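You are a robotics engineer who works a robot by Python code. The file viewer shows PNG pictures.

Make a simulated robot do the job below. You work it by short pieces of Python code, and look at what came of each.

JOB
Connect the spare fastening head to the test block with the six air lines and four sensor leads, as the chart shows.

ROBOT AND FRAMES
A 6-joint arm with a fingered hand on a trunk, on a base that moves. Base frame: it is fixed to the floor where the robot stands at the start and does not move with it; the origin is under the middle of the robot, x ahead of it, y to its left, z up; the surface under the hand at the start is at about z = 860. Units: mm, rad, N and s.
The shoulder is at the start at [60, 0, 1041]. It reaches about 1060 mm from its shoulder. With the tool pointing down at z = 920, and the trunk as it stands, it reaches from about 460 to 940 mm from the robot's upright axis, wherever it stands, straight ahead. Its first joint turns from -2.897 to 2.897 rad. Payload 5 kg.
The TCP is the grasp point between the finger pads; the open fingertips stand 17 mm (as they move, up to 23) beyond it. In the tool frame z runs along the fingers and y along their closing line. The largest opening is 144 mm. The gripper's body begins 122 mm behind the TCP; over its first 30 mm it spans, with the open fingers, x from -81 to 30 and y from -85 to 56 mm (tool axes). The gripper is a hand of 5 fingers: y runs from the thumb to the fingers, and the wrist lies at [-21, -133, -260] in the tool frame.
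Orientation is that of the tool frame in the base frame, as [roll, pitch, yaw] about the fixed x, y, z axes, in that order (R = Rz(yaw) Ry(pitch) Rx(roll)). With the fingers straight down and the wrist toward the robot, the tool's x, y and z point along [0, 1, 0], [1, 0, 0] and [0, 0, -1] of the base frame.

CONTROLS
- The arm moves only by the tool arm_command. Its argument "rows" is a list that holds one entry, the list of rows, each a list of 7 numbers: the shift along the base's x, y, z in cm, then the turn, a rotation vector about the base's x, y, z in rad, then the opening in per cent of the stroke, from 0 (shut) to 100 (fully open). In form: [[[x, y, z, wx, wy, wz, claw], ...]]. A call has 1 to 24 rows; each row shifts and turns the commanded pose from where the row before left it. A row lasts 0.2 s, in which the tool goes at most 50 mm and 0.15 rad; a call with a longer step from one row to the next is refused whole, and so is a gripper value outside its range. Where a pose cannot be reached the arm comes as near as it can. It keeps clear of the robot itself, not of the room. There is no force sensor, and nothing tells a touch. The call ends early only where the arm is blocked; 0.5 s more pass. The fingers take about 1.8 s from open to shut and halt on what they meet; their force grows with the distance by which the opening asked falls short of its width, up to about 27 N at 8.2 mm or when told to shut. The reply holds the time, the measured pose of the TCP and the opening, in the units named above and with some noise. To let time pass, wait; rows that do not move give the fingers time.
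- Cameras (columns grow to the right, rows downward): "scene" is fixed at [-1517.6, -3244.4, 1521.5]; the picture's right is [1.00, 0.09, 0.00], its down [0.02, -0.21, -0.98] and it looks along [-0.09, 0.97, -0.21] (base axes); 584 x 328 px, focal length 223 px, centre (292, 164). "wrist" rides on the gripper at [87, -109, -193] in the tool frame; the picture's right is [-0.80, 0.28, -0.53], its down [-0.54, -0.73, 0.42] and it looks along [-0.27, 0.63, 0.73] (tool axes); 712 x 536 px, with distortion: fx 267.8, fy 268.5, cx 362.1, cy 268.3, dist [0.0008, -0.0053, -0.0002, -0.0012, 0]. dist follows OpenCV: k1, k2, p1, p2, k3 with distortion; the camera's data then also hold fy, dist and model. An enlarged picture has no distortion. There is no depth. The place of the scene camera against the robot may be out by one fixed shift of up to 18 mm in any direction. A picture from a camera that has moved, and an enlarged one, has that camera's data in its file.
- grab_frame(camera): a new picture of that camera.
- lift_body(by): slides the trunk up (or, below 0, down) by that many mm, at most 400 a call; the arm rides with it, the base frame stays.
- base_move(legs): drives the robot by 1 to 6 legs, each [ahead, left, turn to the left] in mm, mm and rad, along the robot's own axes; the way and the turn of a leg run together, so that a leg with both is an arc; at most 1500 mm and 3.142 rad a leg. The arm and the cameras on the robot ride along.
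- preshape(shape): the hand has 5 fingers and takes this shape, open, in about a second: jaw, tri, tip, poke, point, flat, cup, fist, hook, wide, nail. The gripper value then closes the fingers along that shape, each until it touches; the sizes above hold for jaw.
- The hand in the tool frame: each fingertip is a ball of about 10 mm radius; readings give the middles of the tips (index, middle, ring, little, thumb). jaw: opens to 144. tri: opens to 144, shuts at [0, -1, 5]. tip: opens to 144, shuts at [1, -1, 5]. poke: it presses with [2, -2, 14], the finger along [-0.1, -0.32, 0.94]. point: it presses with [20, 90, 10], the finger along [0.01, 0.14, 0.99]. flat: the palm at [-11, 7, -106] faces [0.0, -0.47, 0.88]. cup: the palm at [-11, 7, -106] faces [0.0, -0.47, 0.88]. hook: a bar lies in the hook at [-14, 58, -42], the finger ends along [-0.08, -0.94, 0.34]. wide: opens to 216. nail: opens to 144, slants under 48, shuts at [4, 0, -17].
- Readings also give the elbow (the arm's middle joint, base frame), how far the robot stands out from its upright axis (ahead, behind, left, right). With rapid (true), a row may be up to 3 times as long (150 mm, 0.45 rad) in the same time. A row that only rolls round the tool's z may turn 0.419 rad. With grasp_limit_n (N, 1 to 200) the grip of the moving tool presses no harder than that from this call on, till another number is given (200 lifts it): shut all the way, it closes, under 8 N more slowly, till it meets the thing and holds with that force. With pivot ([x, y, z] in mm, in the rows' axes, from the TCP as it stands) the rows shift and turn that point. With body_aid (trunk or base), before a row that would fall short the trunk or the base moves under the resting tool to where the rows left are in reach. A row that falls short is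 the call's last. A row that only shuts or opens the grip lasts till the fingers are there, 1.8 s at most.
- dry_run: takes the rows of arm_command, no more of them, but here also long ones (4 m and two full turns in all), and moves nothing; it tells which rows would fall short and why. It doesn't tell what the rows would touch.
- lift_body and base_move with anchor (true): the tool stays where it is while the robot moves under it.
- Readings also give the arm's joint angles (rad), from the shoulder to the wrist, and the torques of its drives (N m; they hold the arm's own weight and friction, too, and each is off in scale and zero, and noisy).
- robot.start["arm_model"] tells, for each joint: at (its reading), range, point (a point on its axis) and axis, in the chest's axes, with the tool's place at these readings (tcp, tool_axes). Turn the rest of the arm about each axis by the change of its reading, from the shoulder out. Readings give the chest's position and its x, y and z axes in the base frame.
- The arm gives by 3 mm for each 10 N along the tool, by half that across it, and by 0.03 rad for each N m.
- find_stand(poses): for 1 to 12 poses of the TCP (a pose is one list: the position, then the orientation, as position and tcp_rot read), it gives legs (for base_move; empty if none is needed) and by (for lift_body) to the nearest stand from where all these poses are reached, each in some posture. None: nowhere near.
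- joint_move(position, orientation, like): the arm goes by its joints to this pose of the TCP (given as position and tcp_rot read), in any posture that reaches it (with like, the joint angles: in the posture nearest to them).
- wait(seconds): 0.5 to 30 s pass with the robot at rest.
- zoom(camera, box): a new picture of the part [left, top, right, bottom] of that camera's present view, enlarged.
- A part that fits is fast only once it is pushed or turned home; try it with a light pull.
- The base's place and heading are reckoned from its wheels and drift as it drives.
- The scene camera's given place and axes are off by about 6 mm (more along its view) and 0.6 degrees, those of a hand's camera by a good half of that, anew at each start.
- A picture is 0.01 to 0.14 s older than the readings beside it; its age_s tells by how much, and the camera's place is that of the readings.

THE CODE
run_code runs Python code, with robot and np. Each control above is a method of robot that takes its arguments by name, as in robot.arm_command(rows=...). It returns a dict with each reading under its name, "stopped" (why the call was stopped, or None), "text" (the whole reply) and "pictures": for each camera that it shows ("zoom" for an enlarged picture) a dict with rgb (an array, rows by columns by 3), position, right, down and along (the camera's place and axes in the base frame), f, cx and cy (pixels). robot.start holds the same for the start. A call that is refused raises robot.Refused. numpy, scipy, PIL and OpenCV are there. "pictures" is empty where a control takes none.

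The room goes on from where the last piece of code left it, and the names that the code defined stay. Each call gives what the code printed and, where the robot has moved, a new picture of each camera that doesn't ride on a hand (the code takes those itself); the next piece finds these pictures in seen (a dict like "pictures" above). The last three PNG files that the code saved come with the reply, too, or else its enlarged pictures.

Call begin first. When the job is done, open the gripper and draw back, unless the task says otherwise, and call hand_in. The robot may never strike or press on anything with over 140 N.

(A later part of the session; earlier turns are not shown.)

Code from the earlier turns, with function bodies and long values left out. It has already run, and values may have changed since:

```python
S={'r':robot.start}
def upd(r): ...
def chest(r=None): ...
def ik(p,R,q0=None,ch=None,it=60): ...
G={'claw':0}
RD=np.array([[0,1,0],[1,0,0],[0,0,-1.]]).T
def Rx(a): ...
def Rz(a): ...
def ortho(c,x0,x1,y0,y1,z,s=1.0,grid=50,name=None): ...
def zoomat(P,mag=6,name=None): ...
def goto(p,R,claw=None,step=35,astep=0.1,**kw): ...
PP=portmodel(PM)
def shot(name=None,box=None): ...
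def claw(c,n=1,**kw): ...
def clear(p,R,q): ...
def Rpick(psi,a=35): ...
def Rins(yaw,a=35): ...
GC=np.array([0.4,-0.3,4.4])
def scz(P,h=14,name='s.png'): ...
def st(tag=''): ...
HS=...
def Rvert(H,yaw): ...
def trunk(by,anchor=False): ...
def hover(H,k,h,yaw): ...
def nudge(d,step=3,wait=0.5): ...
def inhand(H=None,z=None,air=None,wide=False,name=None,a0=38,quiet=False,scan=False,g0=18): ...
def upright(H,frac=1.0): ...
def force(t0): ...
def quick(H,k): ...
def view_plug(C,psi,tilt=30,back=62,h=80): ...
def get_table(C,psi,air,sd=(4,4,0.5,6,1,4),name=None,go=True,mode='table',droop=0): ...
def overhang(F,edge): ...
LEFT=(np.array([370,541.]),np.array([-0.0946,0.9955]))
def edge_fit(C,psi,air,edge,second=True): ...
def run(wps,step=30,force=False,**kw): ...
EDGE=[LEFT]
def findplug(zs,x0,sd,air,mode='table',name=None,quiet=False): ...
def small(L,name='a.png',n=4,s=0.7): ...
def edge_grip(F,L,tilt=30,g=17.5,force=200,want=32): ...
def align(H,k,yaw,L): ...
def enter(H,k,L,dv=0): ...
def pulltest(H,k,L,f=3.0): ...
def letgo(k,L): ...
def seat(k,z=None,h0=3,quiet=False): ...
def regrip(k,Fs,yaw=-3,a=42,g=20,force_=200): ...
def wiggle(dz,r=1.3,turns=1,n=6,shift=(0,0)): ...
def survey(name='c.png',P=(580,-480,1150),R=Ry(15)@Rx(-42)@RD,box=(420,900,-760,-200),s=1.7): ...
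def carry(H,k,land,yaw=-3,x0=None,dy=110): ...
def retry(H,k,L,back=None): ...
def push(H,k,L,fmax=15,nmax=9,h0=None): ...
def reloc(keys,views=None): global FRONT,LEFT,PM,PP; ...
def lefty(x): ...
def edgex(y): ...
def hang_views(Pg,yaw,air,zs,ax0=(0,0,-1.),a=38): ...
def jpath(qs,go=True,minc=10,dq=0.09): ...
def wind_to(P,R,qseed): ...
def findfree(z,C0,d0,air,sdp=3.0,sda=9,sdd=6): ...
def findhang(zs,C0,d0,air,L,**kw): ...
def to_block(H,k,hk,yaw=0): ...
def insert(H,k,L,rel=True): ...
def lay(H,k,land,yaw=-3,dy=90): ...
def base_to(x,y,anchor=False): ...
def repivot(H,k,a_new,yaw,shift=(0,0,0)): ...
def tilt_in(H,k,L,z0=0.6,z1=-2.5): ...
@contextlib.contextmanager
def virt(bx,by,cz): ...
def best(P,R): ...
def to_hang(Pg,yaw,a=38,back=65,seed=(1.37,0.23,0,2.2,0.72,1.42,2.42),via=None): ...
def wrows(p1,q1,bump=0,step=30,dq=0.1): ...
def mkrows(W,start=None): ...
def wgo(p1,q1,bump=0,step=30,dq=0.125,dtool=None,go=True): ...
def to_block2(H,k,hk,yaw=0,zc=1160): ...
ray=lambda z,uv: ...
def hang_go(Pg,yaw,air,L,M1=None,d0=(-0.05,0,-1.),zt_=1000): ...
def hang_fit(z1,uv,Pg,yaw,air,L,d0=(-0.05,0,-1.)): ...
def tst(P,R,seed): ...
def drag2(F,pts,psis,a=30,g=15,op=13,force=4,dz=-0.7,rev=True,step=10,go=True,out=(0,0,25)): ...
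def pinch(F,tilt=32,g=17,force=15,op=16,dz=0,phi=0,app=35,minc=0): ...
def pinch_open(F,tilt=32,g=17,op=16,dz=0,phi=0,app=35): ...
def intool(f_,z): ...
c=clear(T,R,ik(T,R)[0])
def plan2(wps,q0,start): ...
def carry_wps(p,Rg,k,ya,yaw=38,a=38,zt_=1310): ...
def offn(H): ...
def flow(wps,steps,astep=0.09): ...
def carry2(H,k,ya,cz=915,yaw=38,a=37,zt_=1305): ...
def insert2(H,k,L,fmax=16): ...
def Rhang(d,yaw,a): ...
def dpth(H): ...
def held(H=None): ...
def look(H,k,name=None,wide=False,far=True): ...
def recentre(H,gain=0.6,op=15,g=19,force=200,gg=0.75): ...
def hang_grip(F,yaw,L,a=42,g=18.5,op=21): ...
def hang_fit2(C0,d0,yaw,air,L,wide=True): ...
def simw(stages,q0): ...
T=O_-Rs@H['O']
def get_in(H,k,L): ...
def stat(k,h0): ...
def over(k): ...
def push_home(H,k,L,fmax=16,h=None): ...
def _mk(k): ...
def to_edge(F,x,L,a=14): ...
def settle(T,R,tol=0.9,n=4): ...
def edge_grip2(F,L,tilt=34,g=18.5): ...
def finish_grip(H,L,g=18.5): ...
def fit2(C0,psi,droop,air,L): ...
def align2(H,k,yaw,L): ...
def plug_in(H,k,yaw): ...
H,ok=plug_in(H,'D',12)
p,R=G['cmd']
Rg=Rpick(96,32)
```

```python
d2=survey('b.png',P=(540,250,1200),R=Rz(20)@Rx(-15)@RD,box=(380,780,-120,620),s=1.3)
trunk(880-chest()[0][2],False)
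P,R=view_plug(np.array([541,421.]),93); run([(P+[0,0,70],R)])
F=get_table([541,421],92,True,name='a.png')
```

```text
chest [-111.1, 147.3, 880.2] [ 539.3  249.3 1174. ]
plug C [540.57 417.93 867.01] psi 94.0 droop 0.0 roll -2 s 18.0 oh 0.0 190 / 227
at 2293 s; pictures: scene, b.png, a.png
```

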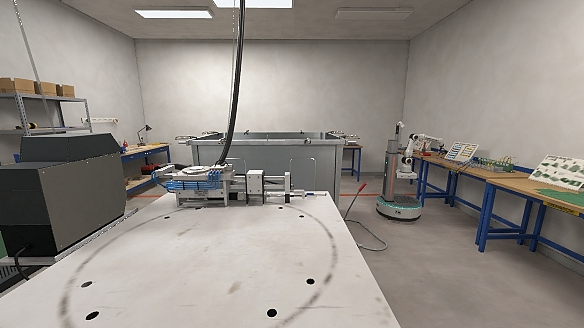

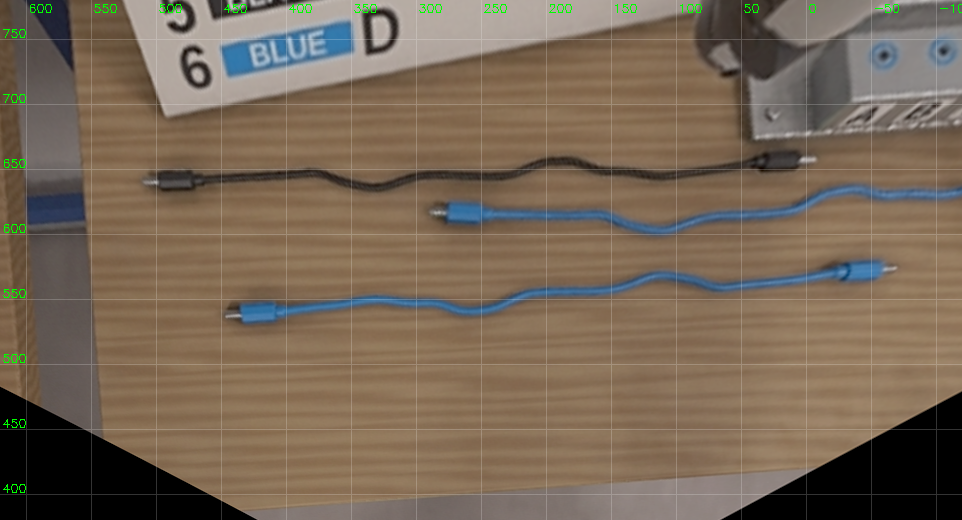

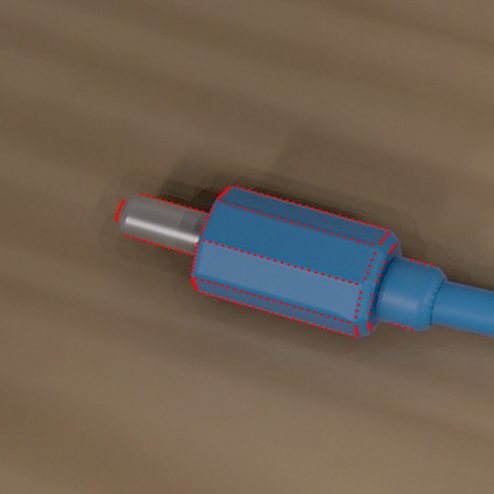

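```python
def to_edge(F,x,L,a=14,ov=21):
    ye=lefty(x)+ov; y0=F['C'][1]; x0=F['C'][0]; pts=[(x0+(x-x0)*s,y0+(ye-y0)*s) for s in (0.4,0.75,1.0)]; psis=[F['psi']+(94-F['psi'])*s for s in (0.5,1,1)]
    z=drag2(F,pts,psis,a=a,rev=False,g=21,step=12); EDGE[0]=LEFT
    F=get_table([x,ye+5],95,True,mode='edge',sd=(3,5,2,7,6,12),droop=12); L.append(F['im']); return F
L=[]
F=to_edge(F,534,L); F2=fit2(F['C'],F['psi'],F['droop'],True,L); small(L,n=3,s=0.9)
```

```text
settle 0 [ 0.44 -0.12  0.96] cmd [-0.44  0.12 -0.96]
down [542.9 408.7 879.6] 16.5 [ 0.9 18.1  6. ] [ -0.7 -20.4   4.6] [ -1.4  -22.76 -17.03  -0.18  -2.21   0.17]
shut [543.  407.8 880.9] 6.0 [1.5 9.3 4.6] [ 0.2 -9.9  3. ] [ -1.39 -21.27 -16.24  -0.11  -2.14   0.15]
drag [537.8 476.9 881.7] 5.9 [1.5 9.3 4.6] [ 0.2 -9.9  3. ] [ -2.03 -21.64 -15.34  -0.18  -2.01   0.09]
drag [535.5 530.3 881.4] 5.0 [1.5 9.3 4.6] [  0.8 -10.6   3.8] [ -2.34 -22.56 -14.71  -0.25  -1.86   0.11]
drag [533.9 570.2 879.1] 2.7 [1.5 9.3 4.6] [  0.8 -10.6   3.8] [ -0.75 -26.56 -16.83  -0.67  -2.2    0.1 ]
plug C [536.07 566.6  862.74] psi 94.2 droop 6.3 roll -2 s 13.7 oh 30.0 189 / 225
view [533.91 567.22 862.76] [-0.08  0.99 -0.1 ] s 17.5
view [535.71 568.55 859.63] [-0.08  0.99 -0.07] s 16.3
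tri [534.36 567.34 862.85] [0.47 0.47] size [533.36 567.27 865.48] final [533.71 567.3  864.56] psi 94.6 droop 4.9 oh 31.0 axis z at edge 866.0
at 2310 s; pictures: scene, a.png
```

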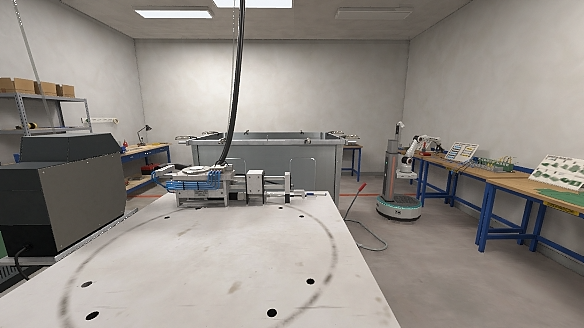

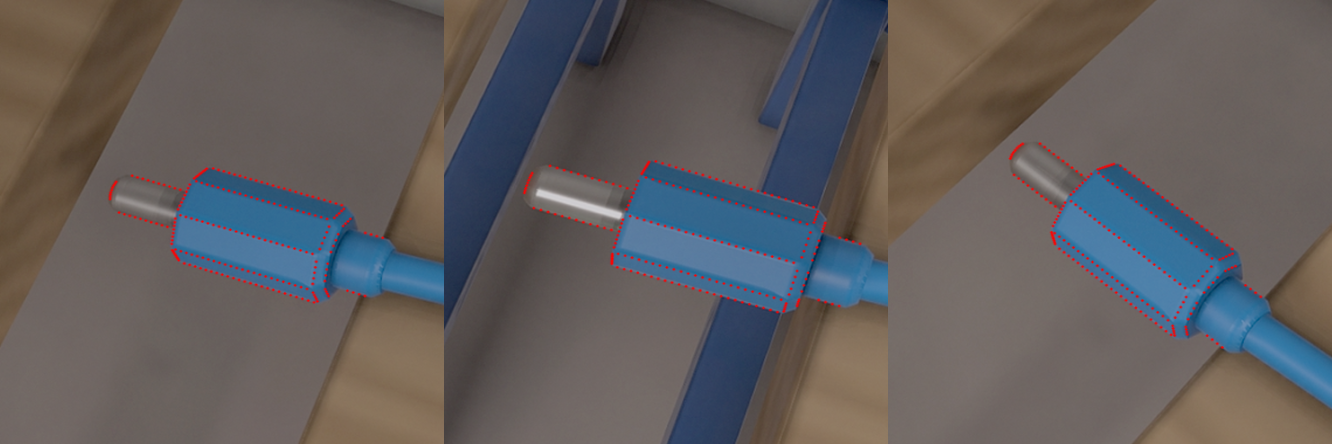

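```python
def ease_out(F,want=40):
    sk=np.arccos(min(1,F['ax'][:2]@EDGE[0][1])); need=14/np.cos(sk)+22*np.tan(sk); g1=float(np.clip(F['oh']-need,9,18))
    T,R=pinch_open(F,tilt=28,g=g1,dz=0.3,app=25); claw(0,n=2,grasp_limit_n=5); st('shut'); held(); dl=want-F['oh']
    goto(G['cmd'][0]+dl*F['ax']+[0,0,-3.5],R,step=3); claw(18); goto(G['cmd'][0]+[0,-8,30],R,step=8)
    return F['C']+dl*F['ax']+[0,0,-5]
def blend(F):
    if F['oh']>35:
        ze=F['O'][2]+F['oh']*np.tan(np.radians(F['droop'])); dz=np.clip(863.5-ze,-3,3)*0.5
    else:
        ze=F['O'][2]+F['oh']*np.tan(np.radians(F['droop'])); dz=np.clip(864.8-ze,-3,3)*0.5
    F['C']=F['C']+[0,0,dz]; F['O']=F['O']+[0,0,dz]; return F
L=[]
try:
    C0=ease_out(blend(F2)); F=blend(fit2(C0,94,14,True,L)); assert F['s']>8
    H=edge_grip2(F,L,tilt=min(34,49-F['droop']))
finally:
    if L: small(L,n=3,s=0.9)
```

```text
settle 2 [-0.32 -0.03 -0.89] cmd [-0.14  0.3  -0.58]
at [534.1 562.1 867.3] 23.1 [ 1.7 22.6  6. ] [ -0.3 -23.2   5.4] [ -1.37 -24.98 -17.17   0.05  -2.24   0.06]
shut [534.  562.1 867.2] 9.4 [ 0.5 14.8  6.3] [  0.1 -14.3   3.4] [ -1.28 -25.48 -17.22   0.06  -2.29   0.07]
view [534.4  575.25 859.14] [-0.08  0.98 -0.17] s 16.8
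view [535.46 576.9  854.82] [-0.08  0.98 -0.15] s 15.9
tri [534.04 575.27 860.05] [0. 0.] size [533.51 575.48 861.26] final [533.69 575.41 860.84] psi 94.8 droop 9.2 oh 38.9 axis z at edge 864.9
an 4 phi -2 tilt 34 need 14.2 g1 18.5 (10.0, 'table', 'thIP')
settle 2 [-0.7  -0.52  1.31] cmd [ 1.54  0.69 -3.54]
at [533.8 567.7 865.9] 21.2 [ 0.1 21.8  6. ] [ -0.9 -22.8   5.4] [ -1.22 -24.91 -17.03   0.29  -1.91   0.08]
shut [533.8 567.4 865.7] 7.2 [ 1.5 14.4  5.6] [  0.6 -17.2   4.6] [ -1.34 -25.04 -17.01   0.23  -1.89   0.07]
hand tip [23.71 -0.09 26.52] tilt 46.7 skew 1.5 grip -16.9 off [ 1.31  0.07 -1.24] pri [ 0.12  0.87 -0.3 ] 136 / 225 46:9.9 46:9.8 46:9.7
   dp 1.8
full [533.8 567.4 865.7] 5.8 [ 1.5 13.   5.8] [ -1.2 -14.8   3.9] [ -1.21 -24.83 -16.98   0.27  -1.88   0.07]
hand tip [23.13 -0.21 27.9 ] tilt 45.6 skew 0.3 grip -18.3 off [ 0.18  0.12 -0.18] pri [0.2  2.02 0.55] 91 / 225 45:7.8 45:7.8 45:7.7
   dp 0.3
at 2337 s; pictures: scene, a.png
```

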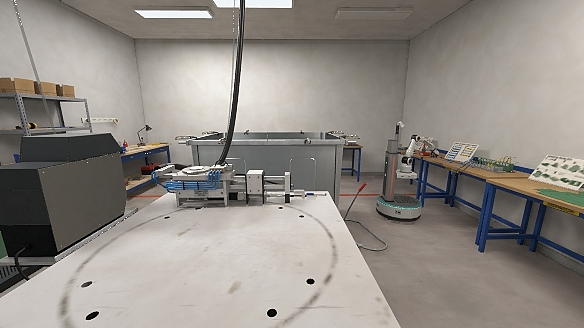

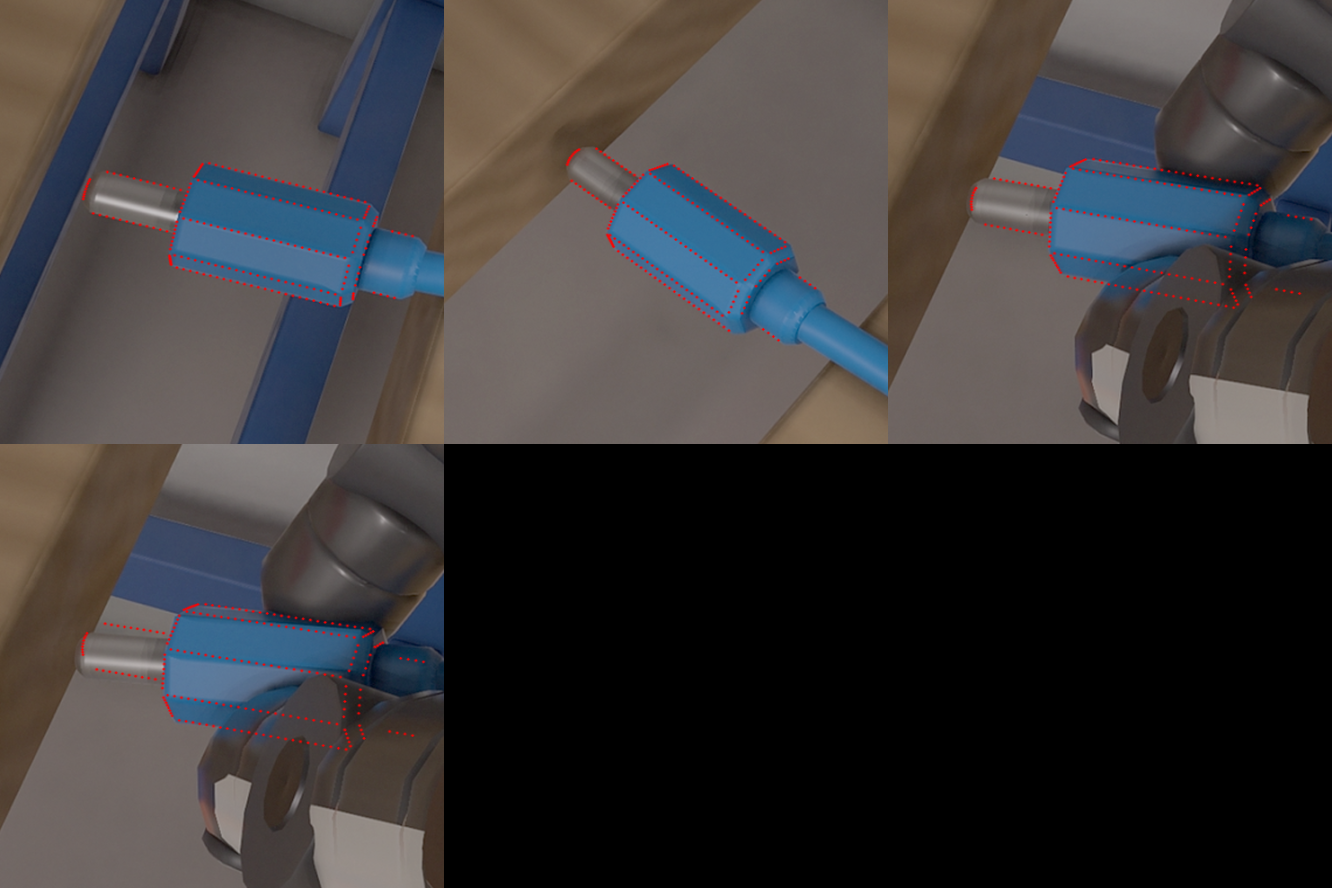

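```python
H=inhand(air=True,a0=45,g0=18); print(dpth(H),H['s']); assert 0.2<dpth(H)<3.5
zq=carry2(H,'C',45,cz=905,yaw=10,a=37); held()
H=inhand(H,wide=True); print('dp',dpth(H)); small([H['im']],n=1,s=1); shot('w.png'); scz(np.array([560,-150,900.]),h=20,name='s.png')
```

```text
hand tip [23.13 -0.18 27.89] tilt 45.5 skew 0.4 grip -18.3 off [ 0.19  0.09 -0.18] pri [0.15 2.07 0.54] 90 / 225 45:7.6 45:7.6 46:7.5
0.26155668742213417 7.630245117494307
chest [-111.3, 147.7, 903.3] [534.7 567.1 889.5]
hand tip [28.79 -0.08 22.83] tilt 34.6 skew 0.4 grip -18.2 off [ 0.41  0.56 -0.6 ] pri [ 0.94 -0.08  0.1 ] 140 / 227 35:9.7 34:9.6 34:9.5
dp 0.7321569999490066
at 2353 s; pictures: scene, a.png, w.png, s.png
```

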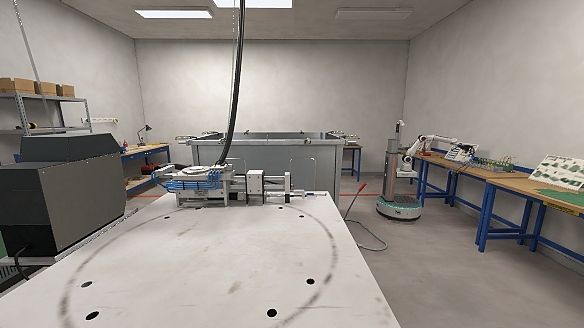

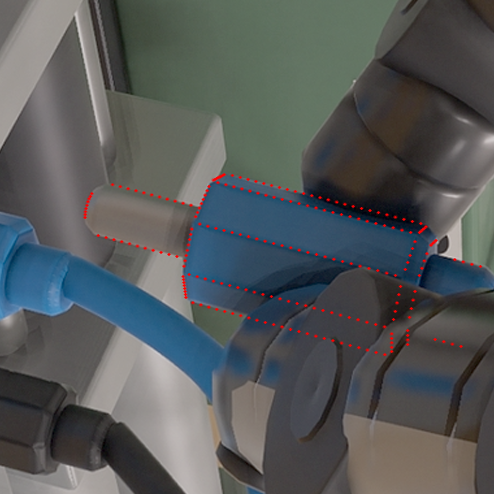

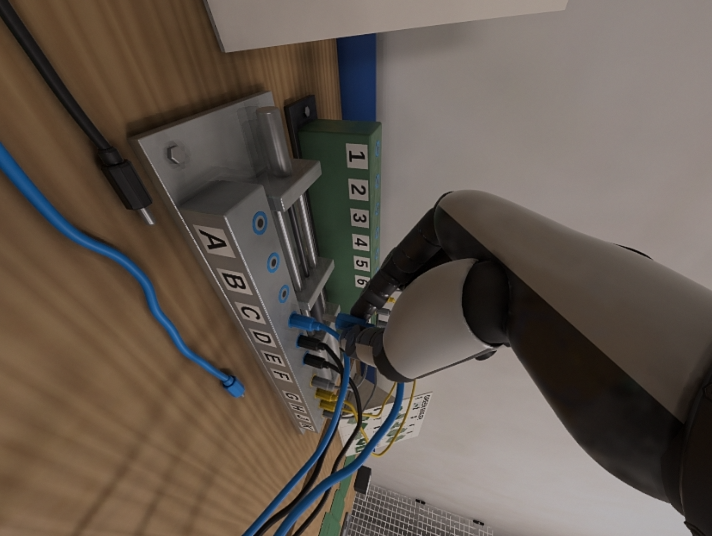

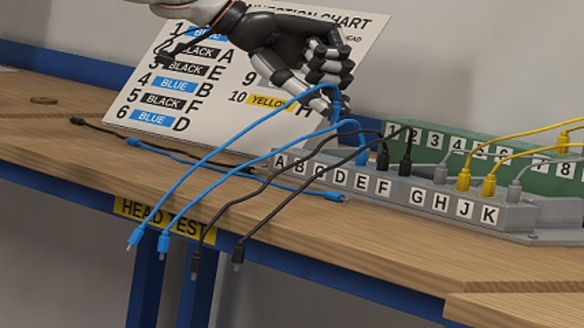

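```python
def get_in(H,k,L):
    H=enter(H,k,L,dv=0.5); sp=0
    for it in range(7):
        if H['e'][2]<-1.5: return H,True
        fz=force(H['t0'])[2]; t0=H['t0']
        if fz<2.5: nudge([0,0,-1.5],step=1.5)
        elif abs(H['e']@H['l'])<1.6 and sp%2==0: wiggle(0.5,r=2.3,n=8,shift=0.8*H['v'][:2]-0.7*(H['e']@H['l'])*H['l'][:2]); sp+=1; print('circled',force(t0))
        else: H=retry(H,k,L); sp+=sp%2; continue
        H=look(H,k,far=False); H['t0']=t0; L.append(H['im'])
    return H,H['e'][2]<-1.5
H,ok=plug_in(H,'C',14)
```

```text
[(5.0, 'head', 'idxmid'), (74.0, 'table', 'thIP')]
hand tip [28.94 -0.67 22.07] tilt 34.9 skew 0.4 grip -17.9 off [ 0.9  -0.03 -1.29] pri [-0.05 -0.07  0.26] 105 / 218 34:8.9 35:8.9 34:8.9
rings [('C', np.float64(0.92)), ('B', np.float64(0.78))] dx [ 0.08 -0.22 -0.39] [-0.02  0.02 -0.03] res 0.6757479673000962
tip-port [0.35 0.42 7.88] depth -0.08 lat 0.54 lean [-0.03  0.01]
   dp 1.6 s 8.9
hand tip [27.53 -2.09 23.59] tilt 35.5 skew -3.6 grip -18.5 off [-0.02  0.52  0.08] pri [ 0.87 -0.32 -0.3 ] 120 / 229 35:8.6 35:8.6 35:8.5
rings [('C', np.float64(0.85)), ('B', np.float64(0.78))] dx [-0.03  0.63 -0.41] [-0.11  0.   -0.03] res 0.5248361576821352
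tip-port [-0.32 -2.87  3.55] depth 1.93 lat -2.15 lean [-3.74 -1.59]
   dp -0.1 s 8.6
hand tip [27.31 -1.4  23.83] tilt 35.4 skew -2.6 grip -18.4 off [ 0.04  0.36 -0.03] pri [ 0.61  0.03 -0.58] 125 / 229 35:9.7 35:9.6 36:9.6
rings [('C', np.float64(0.82)), ('B', np.float64(0.9))] dx [-0.18 -0.61 -0.05] [ 0.06 -0.01 -0.  ] res 0.18420888097968866
tip-port [-0.55  0.75  4.01] depth -0.92 lat 0.09 lean [-2.67 -1.18]
   dp 0.0 s 9.7
free [ 715.4 -106.4  950.5] 5.6 [ 0.9 13.5  6.6] [  0.5 -14.9   3.4] [ -1.31 -29.18 -17.89  -1.19  -1.36   0.33]
in [ 715.5 -106.9  942.4] 5.6 [ 0.9 13.5  6.6] [  0.5 -14.9   3.4] [ -1.4  -28.19 -16.97  -0.96  -1.13   0.4 ]
F [ 0.58 -0.3   1.27]
hand tip [26.09 -0.54 25.23] tilt 38.5 skew -1.2 grip -18.3 off [-0.01  0.43  0.03] pri [ 0.71  0.68 -0.3 ] 125 / 227 39:8.8 39:8.7 39:8.6
rings [('C', np.float64(0.82)), ('B', np.float64(0.79))] dx [-0.23 -0.31 -0.36] [-0.01 -0.01 -0.02] res 0.5921830842914062
tip-port [ 2.47 -2.49 -3.64] depth 3.50 lat 0.21 lean [-0.51 -3.86]
   dp -0.0 s 8.8
entered True
gap 8.8 top [ 1.45 -0.  ] over [0.62 1.16] s 7.2 F [ 1.27 -0.2   4.09] z 940.1
gap 5.9 top [ 0.86 -0.21] over [ 0.64 -0.54] s 6.7 F [ 2.44 -0.05  4.85] z 938.2
gap 4.5 top [ 0.94 -0.1 ] over [-0.75  1.65] s 6.6 F [ 3.08 -0.69  8.06] z 936.4
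gap -1.2 top [ 0.07 -1.28] over [0.05 0.95] s 5.5 F [ 3.   -0.44  8.  ] z 932.4
gap -0.7 top [-1.27 -0.4 ] over [ 0.25 -0.06] s 5.3 F [ 3.48 -0.5  10.8 ] z 930.4
gap -0.7 top [-1.28 -0.32] over [ 0.16 -0.06] s 5.4 F [ 1.49 -0.68 13.65] z 930.1
pull 931.8:2.6 931.8:-1.4 932.2:-5.2
seat C gap 0.1 xy [ 0.16 -0.33] lean [-0.2  -1.24] s 10.9
home True
at 2382 s; pictures: scene, a.png
```

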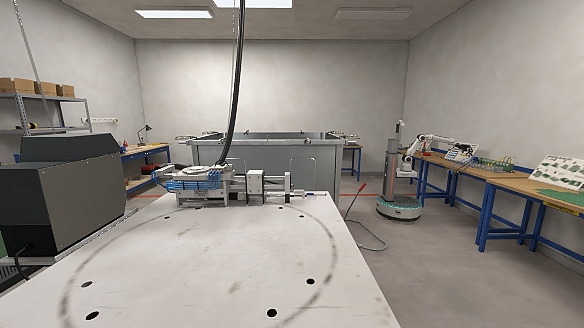

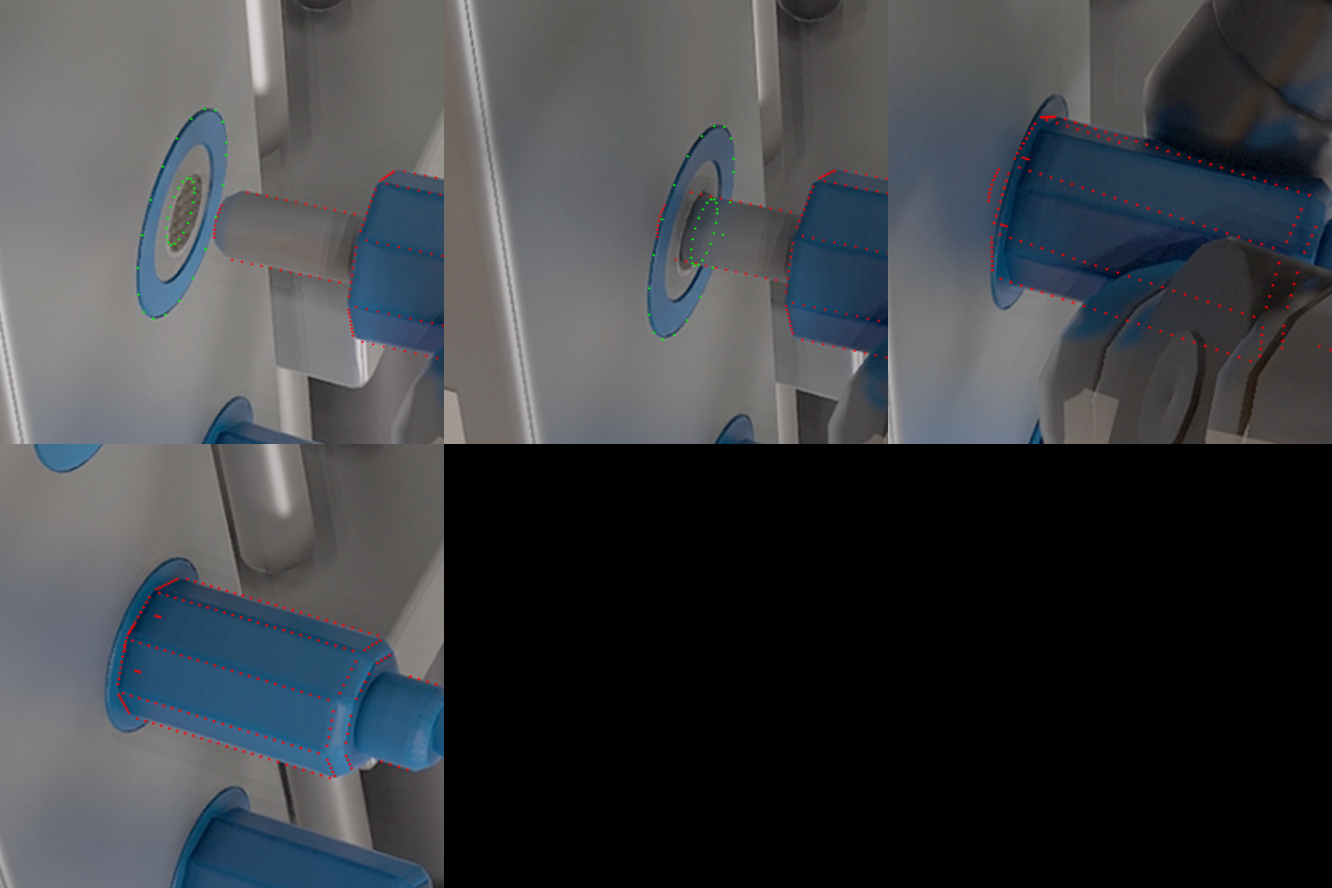

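```python
p,R=G['cmd']; run([(p+[-40,30,110],R),(np.array([560,130,1080.]),Rpick(92,0))])
trunk(880-chest()[0][2],False)
P,R=view_plug(np.array([617,262.]),90,tilt=16,back=55); run([(P+[0,0,50],R),(P,R)]); upd(robot.wait(seconds=0.5))
F=get_table([617,262],90,True,go=False,name='a.png'); z=zoomat([625,250,865],2.5); ortho(z,570,690,170,330,863,5,grid=10,name='b.png')
```

```text
chest [-112.0, 147.9, 881.5] [ 559.5  130.2 1056.5]
plug C [617.44 260.42 867.02] psi 86.8 droop 0.1 roll -2 s 18.7 oh 0.0 182 / 229
at 2389 s; pictures: scene, a.png, b.png
```

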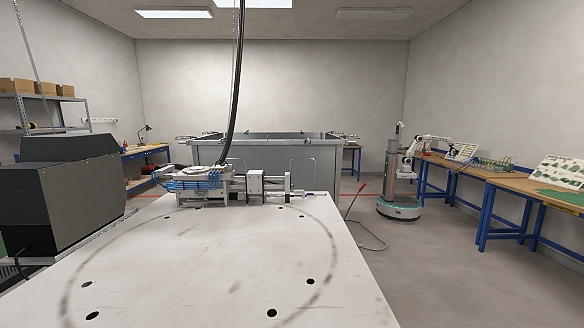

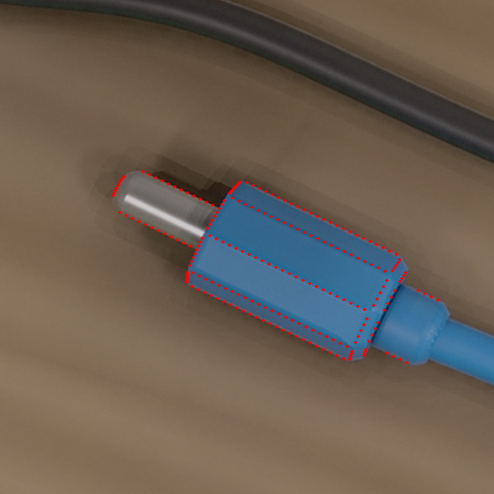

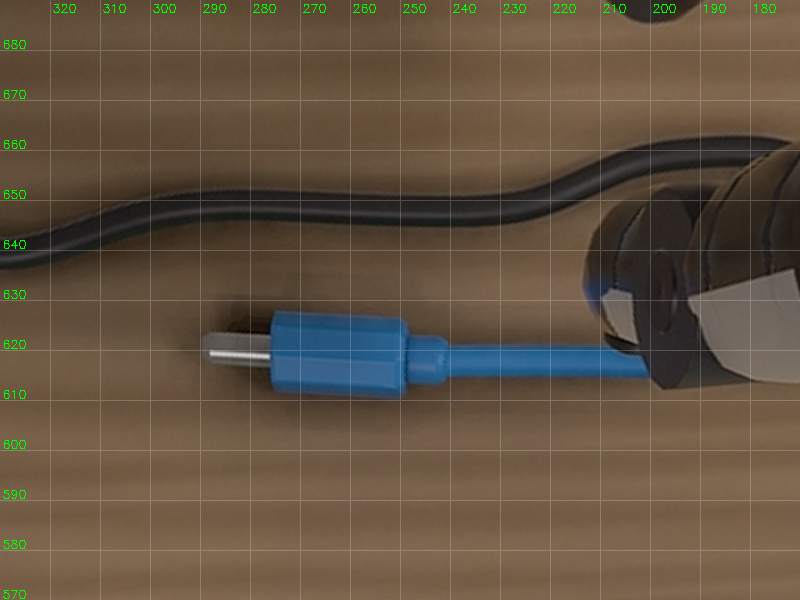

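```python
x=535; ye=lefty(x)+22; L=[]
z=drag2(F,[(605,290),(570,350),(545,430),(537,500),(x,ye)],[95,105,101,96,94],a=14,rev=False,g=21,op=12,dz=-1.2,step=13)
F=get_table([x,ye+3],97,True,mode='edge',sd=(4,6,2,7,6,12),droop=10); L.append(F['im']); small(L,n=1,s=1); scz(np.array([560,250,900.]),h=22,name='s.png')
```

```text
settle 1 [-0.17  0.34  0.16] cmd [-0.85 -0.08  1.11]
down [616.9 251.8 878.9] 19.3 [ 1.9 19.9  5. ] [  0.3 -20.2   3.9] [ -1.6  -23.92 -17.29   0.17  -2.03   0.17]
shut [617.7 252.7 878.6] 8.8 [ 2.8 13.5  5.5] [  0.2 -14.8   4.6] [ -1.27 -23.31 -16.09   0.06  -1.65   0.08]
drag [606.6 289.4 877.9] 8.7 [ 2.8 13.5  5.5] [ -0.3 -13.8   3.7] [ -1.88 -22.86 -16.23   0.57  -1.4    0.15]
drag [571.2 348.6 880. ] 7.0 [ 2.8 13.5  5.5] [  0.  -15.2   3.9] [ -1.99 -22.12 -15.04   0.69  -0.95   0.07]
drag [545.  426.5 879.4] 6.7 [ 2.8 13.5  5.5] [  0.7 -14.7   3.9] [ -2.11 -20.93 -15.53   0.22  -1.69   0.06]
drag [536.6 498.5 878.6] 6.7 [ 2.8 13.5  5.5] [  0.7 -14.7   3.9] [ -2.34 -21.86 -15.24  -0.16  -1.94   0.12]
drag [535.9 571.5 878. ] 0.2 [2.1 6.7 6.3] [  0.  -11.3   4.3] [ -1.23 -26.66 -17.01  -0.81  -2.11   0.13]
LOST
plug C [535.63 567.97 862.72] psi 96.9 droop 5.8 roll -2 s 15.1 oh 31.5 164 / 225
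at 2409 s; pictures: scene, a.png, s.png
```

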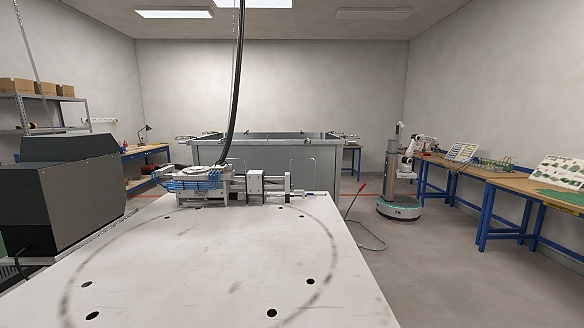

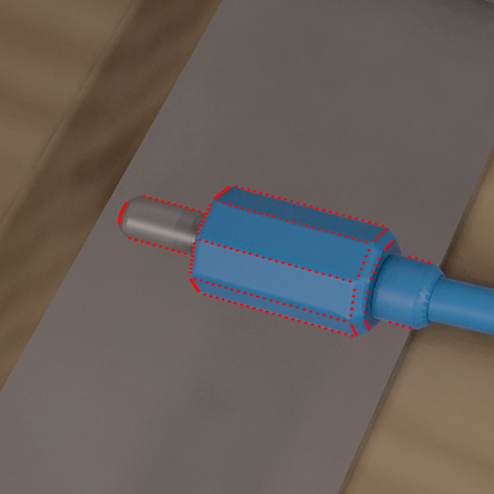

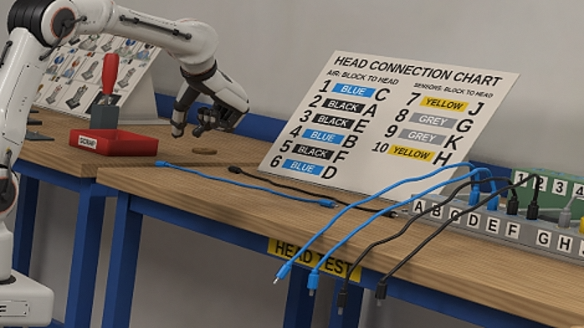

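```python
L=[]
try:
    F['C']=F['C']+[-0.8,0,0.6]; F['O']=F['O']+[-0.8,0,0.6]
    C0=ease_out(F,want=41); F=blend(fit2(C0,F['psi'],12,True,L)); assert F['s']>8
    H=edge_grip2(F,L,tilt=min(34,49-F['droop']))
finally:
    if L: small(L,n=3,s=0.9)
```

```text
settle 0 [-0.22  0.32 -0.16] cmd [-0.6  -0.38  1.07]
at [535.5 563.5 867.4] 22.6 [ 0.9 20.8  5.6] [  0.1 -23.2   4.1] [ -1.33 -25.61 -17.13   0.16  -2.19   0.06]
shut [535.5 563.5 867.4] 11.8 [ 2.5 15.   5.4] [ -0.8 -16.    3.5] [ -1.27 -25.61 -17.22   0.13  -2.19   0.1 ]
view [534.46 576.68 861.14] [-0.14  0.97 -0.18] s 17.7
view [535.9  578.73 856.89] [-0.12  0.97 -0.2 ] s 14.6
tri [534.22 576.78 862.45] [0.28 0.28] size [533.64 576.97 863.6 ] final [533.84 576.91 863.2 ] psi 97.7 droop 10.7 oh 40.4 axis z at edge 868.2
an 4 phi -2 tilt 34 need 15.3 g1 18.5 (11.0, 'table', 'thIP')
settle 2 [-0.8   1.41 -1.56] cmd [-0.46 -0.7   1.22]
at [534.2 571.2 864.7] 19.6 [ 1.  21.4  6.3] [ -0.4 -22.2   5.1] [ -1.08 -25.07 -17.01   0.4   -1.63   0.03]
shut [534.2 571.3 864.6] 10.9 [ 1.3 14.6  5.8] [  0.6 -16.5   3.7] [ -1.14 -25.32 -17.02   0.4   -1.67   0.04]
hand tip [22.81 -1.5  25.47] tilt 45.8 skew -1.0 grip -15.9 off [ 0.89 -0.45 -0.87] pri [-0.75  0.38 -0.9 ] 141 / 225 45:9.7 45:9.7 45:9.6
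   dp 1.2
settle 3 [-0.49 -1.28 -0.85] cmd [-0.01  0.26  0.81]
shut [534.  568.1 864. ] 12.8 [ 1.9 13.8  5. ] [ -0.2 -17.1   3.7] [ -1.18 -25.17 -16.97   0.43  -1.63   0.06]
hand tip [24.87 -1.67 26.49] tilt 45.7 skew -0.6 grip -18.4 off [ 1.24 -0.1  -1.21] pri [-0.17  0.84 -0.48] 155 / 225 45:11.2 45:11.2 45:11.0
   dp 1.7
full [534.  568.1 864. ] 10.3 [ 1.4 13.   5.5] [ -0.7 -15.    2.4] [ -1.22 -25.38 -16.99   0.42  -1.61   0.03]
hand tip [23.36 -4.3  27.02] tilt 46.0 skew -6.0 grip -18.6 off [ 0.36 -0.25 -0.39] pri [-0.42 -0.1  -0.85] 95 / 225 46:9.2 46:9.2 46:9.2
   dp 0.5
at 2441 s; pictures: scene, a.png
```

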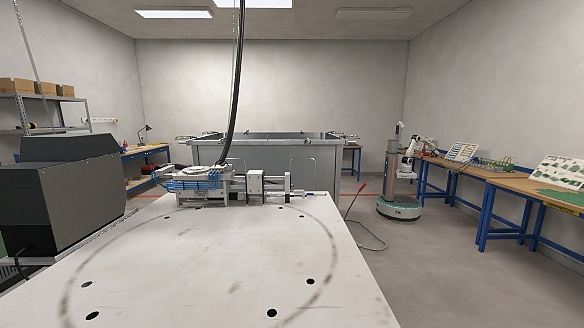

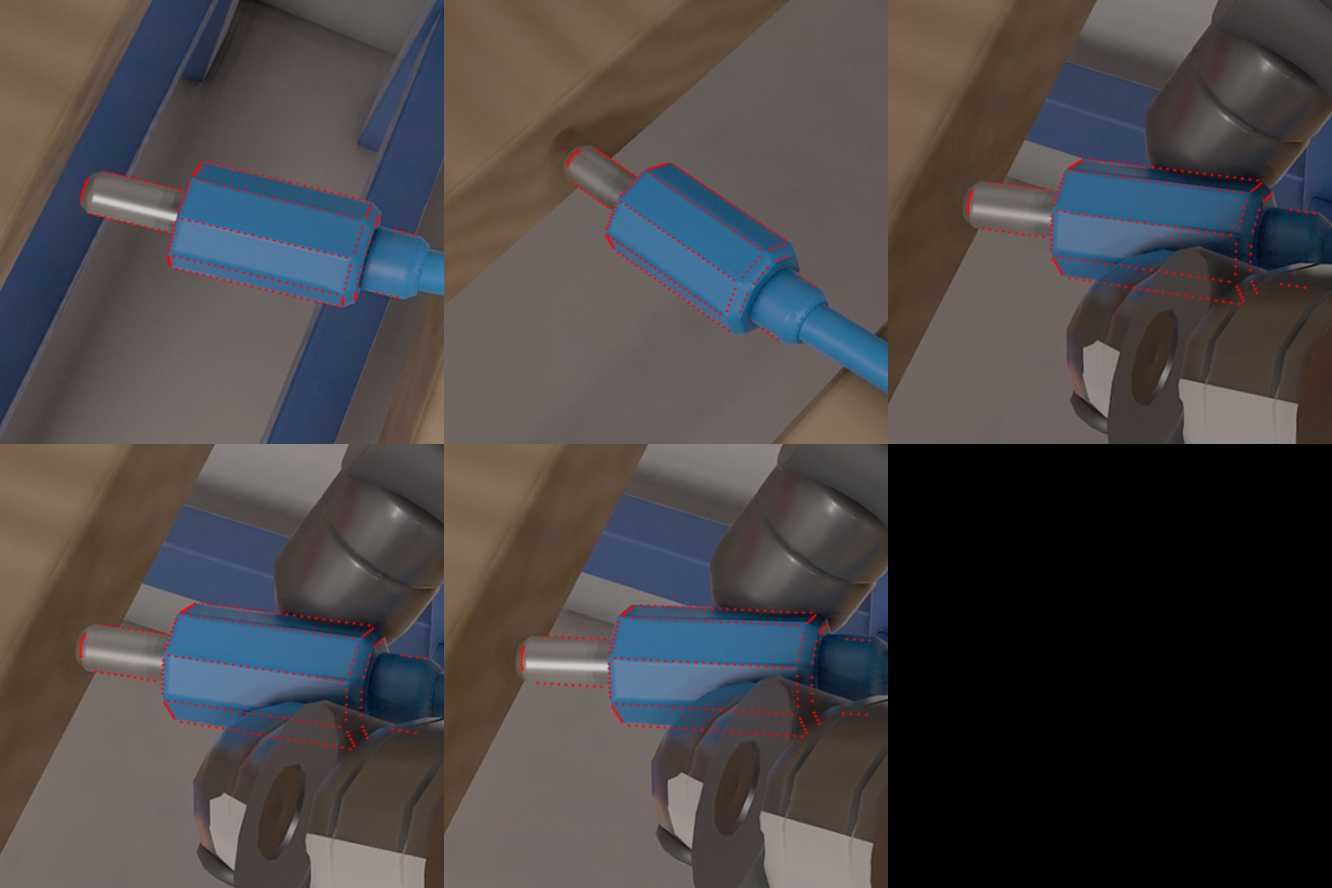

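```python
zq=carry2(H,'B',135,cz=915,yaw=6,a=37); held()
H=inhand(H,wide=True); print('dp',dpth(H)); small([H['im']],n=1,s=1); shot('w.png'); scz(np.array([560,-100,900.]),h=20,name='s.png')
```

```text
chest [-110.4, 148.4, 915.7] [535.2 568.5 898.8]
hand tip [29.48  0.13 22.37] tilt 34.2 skew 1.0 grip -19.1 off [ 0.7   0.33 -1.03] pri [0.54 0.57 0.48] 133 / 218 34:10.4 33:10.3 34:10.3
dp 1.2453693725862807
at 2461 s; pictures: scene, a.png, w.png, s.png
```

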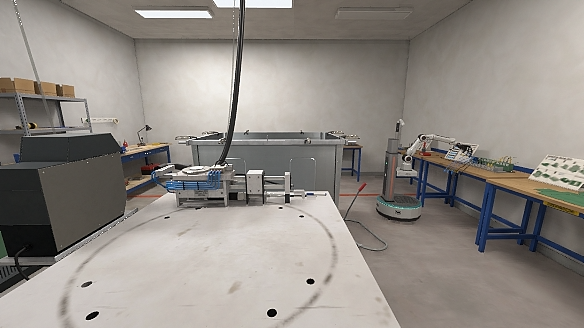

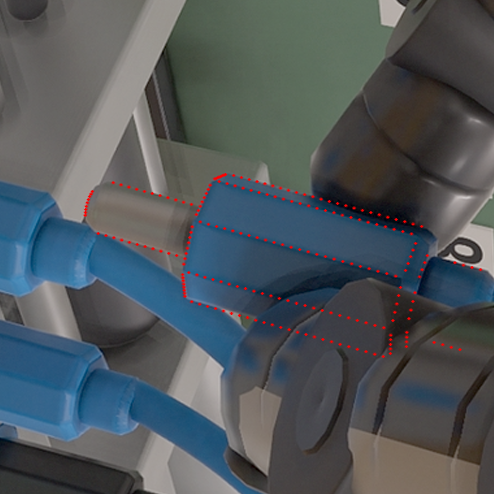

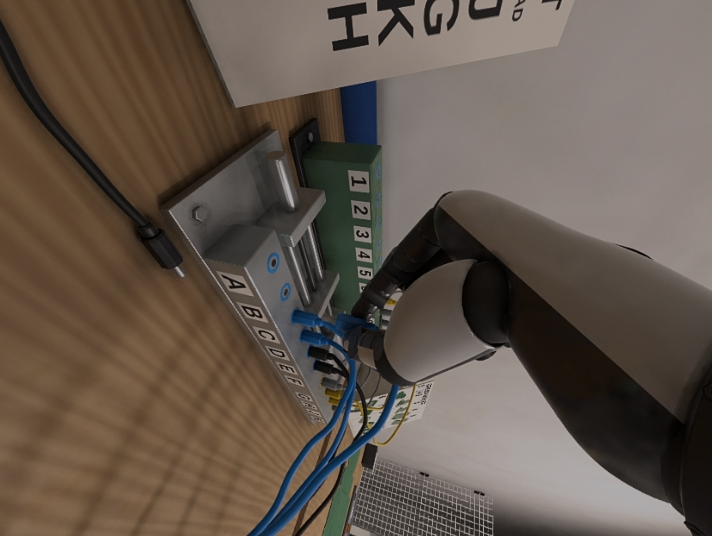

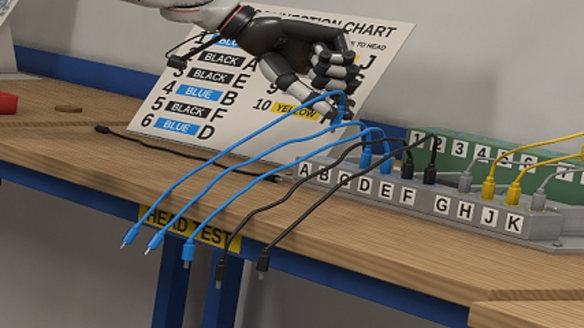

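```python
H,ok=plug_in(H,'B',8)
```

```text
[(4.0, 'head', 'idxmid'), (74.0, 'table', 'idxmid')]
hand tip [34.95 -4.1  16.33] tilt 22.6 skew -6.8 grip -19.1 off [ 0.29  0.61 -0.52] pri [1.02 0.31 0.29] 140 / 229 21:9.9 22:9.9 21:9.8
rings [('B', np.float64(0.92)), ('A', np.float64(0.88))] dx [-0.8  -0.68 -0.71] [-0.01 -0.06 -0.01] res 0.9609928377911952
tip-port [-4.49  7.3   6.62] depth -8.55 lat 0.63 lean [-9.31 10.71]
   dp 0.6 s 9.9
Traceback (most recent call last):
  File "code219", line 1, in <module>
    H,ok=plug_in(H,'B',8)
         ~~~~~~~^^^^^^^^^
  File "code208", line 16, in plug_in
    H=align2(H,k,yaw,L); H,ok=get_in(H,k,L); print('entered',ok)
  File "code208", line 5, in align2
    assert 24<H['tilt']<62
           ^^^^^^^^^^^^^^^
AssertionError
at 2467 s; pictures: scene, 3102_zoom.png
```

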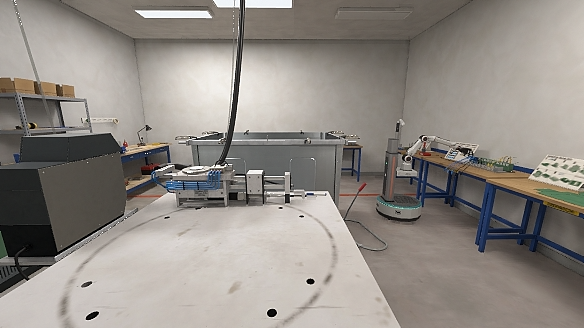

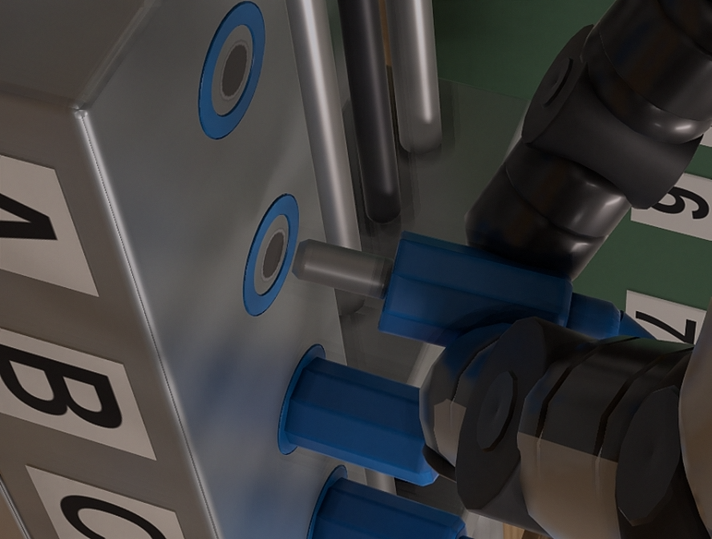

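```python
p,R=G['cmd']; R2=Rins(27,33); goto(p+[0,0,12],R,step=8); run([(p+[2,-3,16],R2)],step=8,astep=0.07); upd(robot.wait(seconds=1)); print(np.array(S['r']['joint angles']))
H=look(H,'B',wide=True,far=False); small([H['im']],n=1,s=1); shot('w.png'); scz(np.array([680,-100,960.]),h=11,name='s.png')
```

```text
[ 0.15  0.35  0.    1.56 -1.04  0.24 -0.2 ]
hand tip [32.91 -2.17 15.16] tilt 20.7 skew -3.2 grip -20.4 off [ 0.7   0.41 -1.77] pri [0.68 0.89 0.19] 114 / 220 20:9.4 21:9.4 19:9.1
rings [('B', np.float64(0.93))] dx [-0.9  -0.16 -0.16] [ 0.02 -0.1   0.02] res 0.12790836904529426
tip-port [-1.63  2.03 24.57] depth -2.50 lat 0.73 lean [-8.49  9.71]
   dp 1.9 s 9.4
at 2479 s; pictures: scene, a.png, w.png, s.png
```

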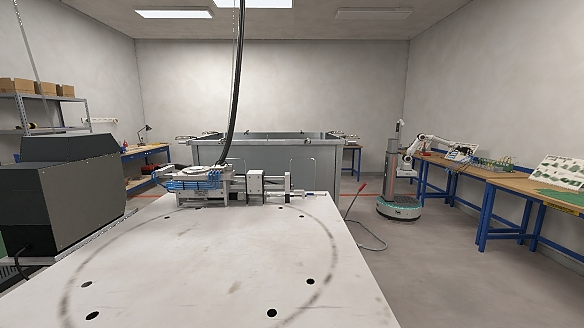

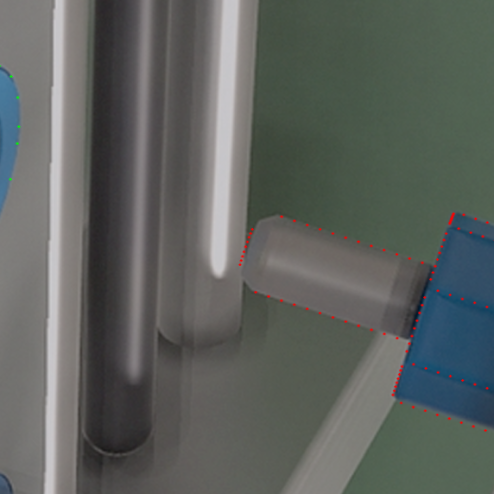

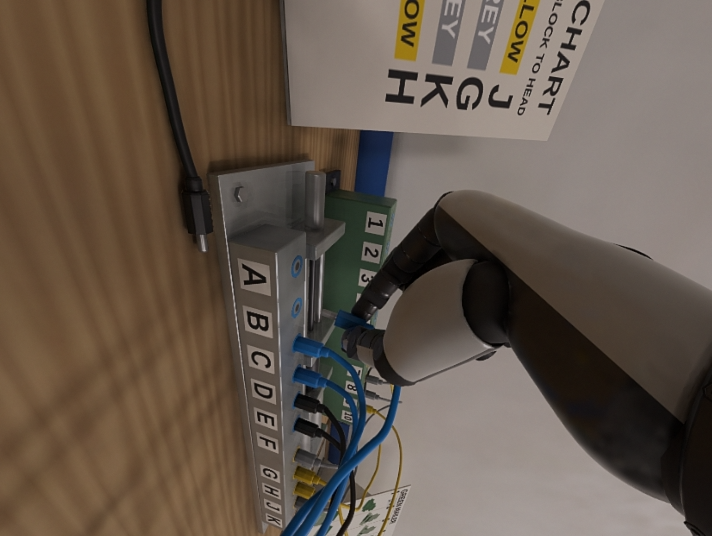

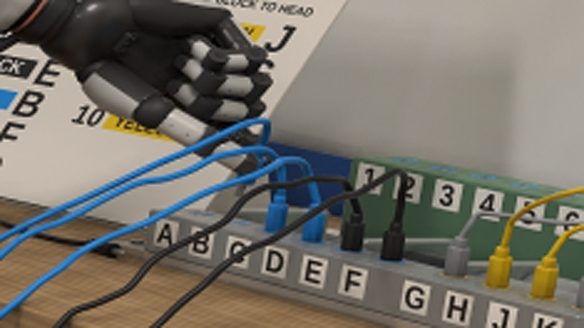

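```python
R=G['cmd'][1]; T=PP['B']+[0,0,18]-R@GC; c=clear(T,R,ik(T,R)[0]); print(c[:2]); assert c[0][0]>1
def align3(H,k,L):
    for it in range(5):
        e=H['e']; nudge([-e[0]*0.9,-e[1]*0.9,(6.0 if e[2]>12 else 3.0)-e[2]],step=5); H=look(H,k,far=False,wide=e[2]>12); e=H['e']
        assert H['tilt']>8
        if abs(e@H['l'])<1.0 and abs(e@H['v'])<1.8 and e[2]<5.5: break
    L.append(H['im']); return H
L=[]
try:
    H=align3(H,'B',L); H,ok=get_in(H,'B',L); print('entered',ok)
    if ok: ok=push_home(H,'B',L); print('home',ok)
finally:
    if L: small(L,n=3,s=0.9)
```

```text
[(1.0, 'head', 'idxmid'), (71.0, 'table', 'thIP')]
Traceback (most recent call last):
  File "code221", line 1, in <module>
    R=G['cmd'][1]; T=PP['B']+[0,0,18]-R@GC; c=clear(T,R,ik(T,R)[0]); print(c[:2]); assert c[0][0]>1
                                                                                          ^^^^^^^^^
AssertionError
at 2479 s; pictures: none, as the robot has not moved
```

```python
for yaw in (0,10,20,27):
    print(yaw,[clear(PP['B']+[0,0,18]-Rins(yaw,a)@GC,Rins(yaw,a),ik(PP['B'],Rins(yaw,a))[0])[0] for a in (33,37,41)])
R=Rins(27,33); print(PP['B']+[0,0,18]-R@GC+R@HS[2,:3]-PP['B'])
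```

```text
0 [(1.0, 'head', 'idxmid'), (4.0, 'head', 'idxmid'), (6.0, 'head', 'idxmid')]
10 [(1.0, 'head', 'idxmid'), (4.0, 'head', 'idxmid'), (6.0, 'head', 'idxmid')]
20 [(1.0, 'head', 'idxmid'), (4.0, 'head', 'idxmid'), (6.0, 'head', 'idxmid')]
27 [(1.0, 'head', 'idxmid'), (4.0, 'head', 'idxmid'), (6.0, 'head', 'idxmid')]
[23.48 53.7  33.08]
at 2479 s; pictures: none, as the robot has not moved
```

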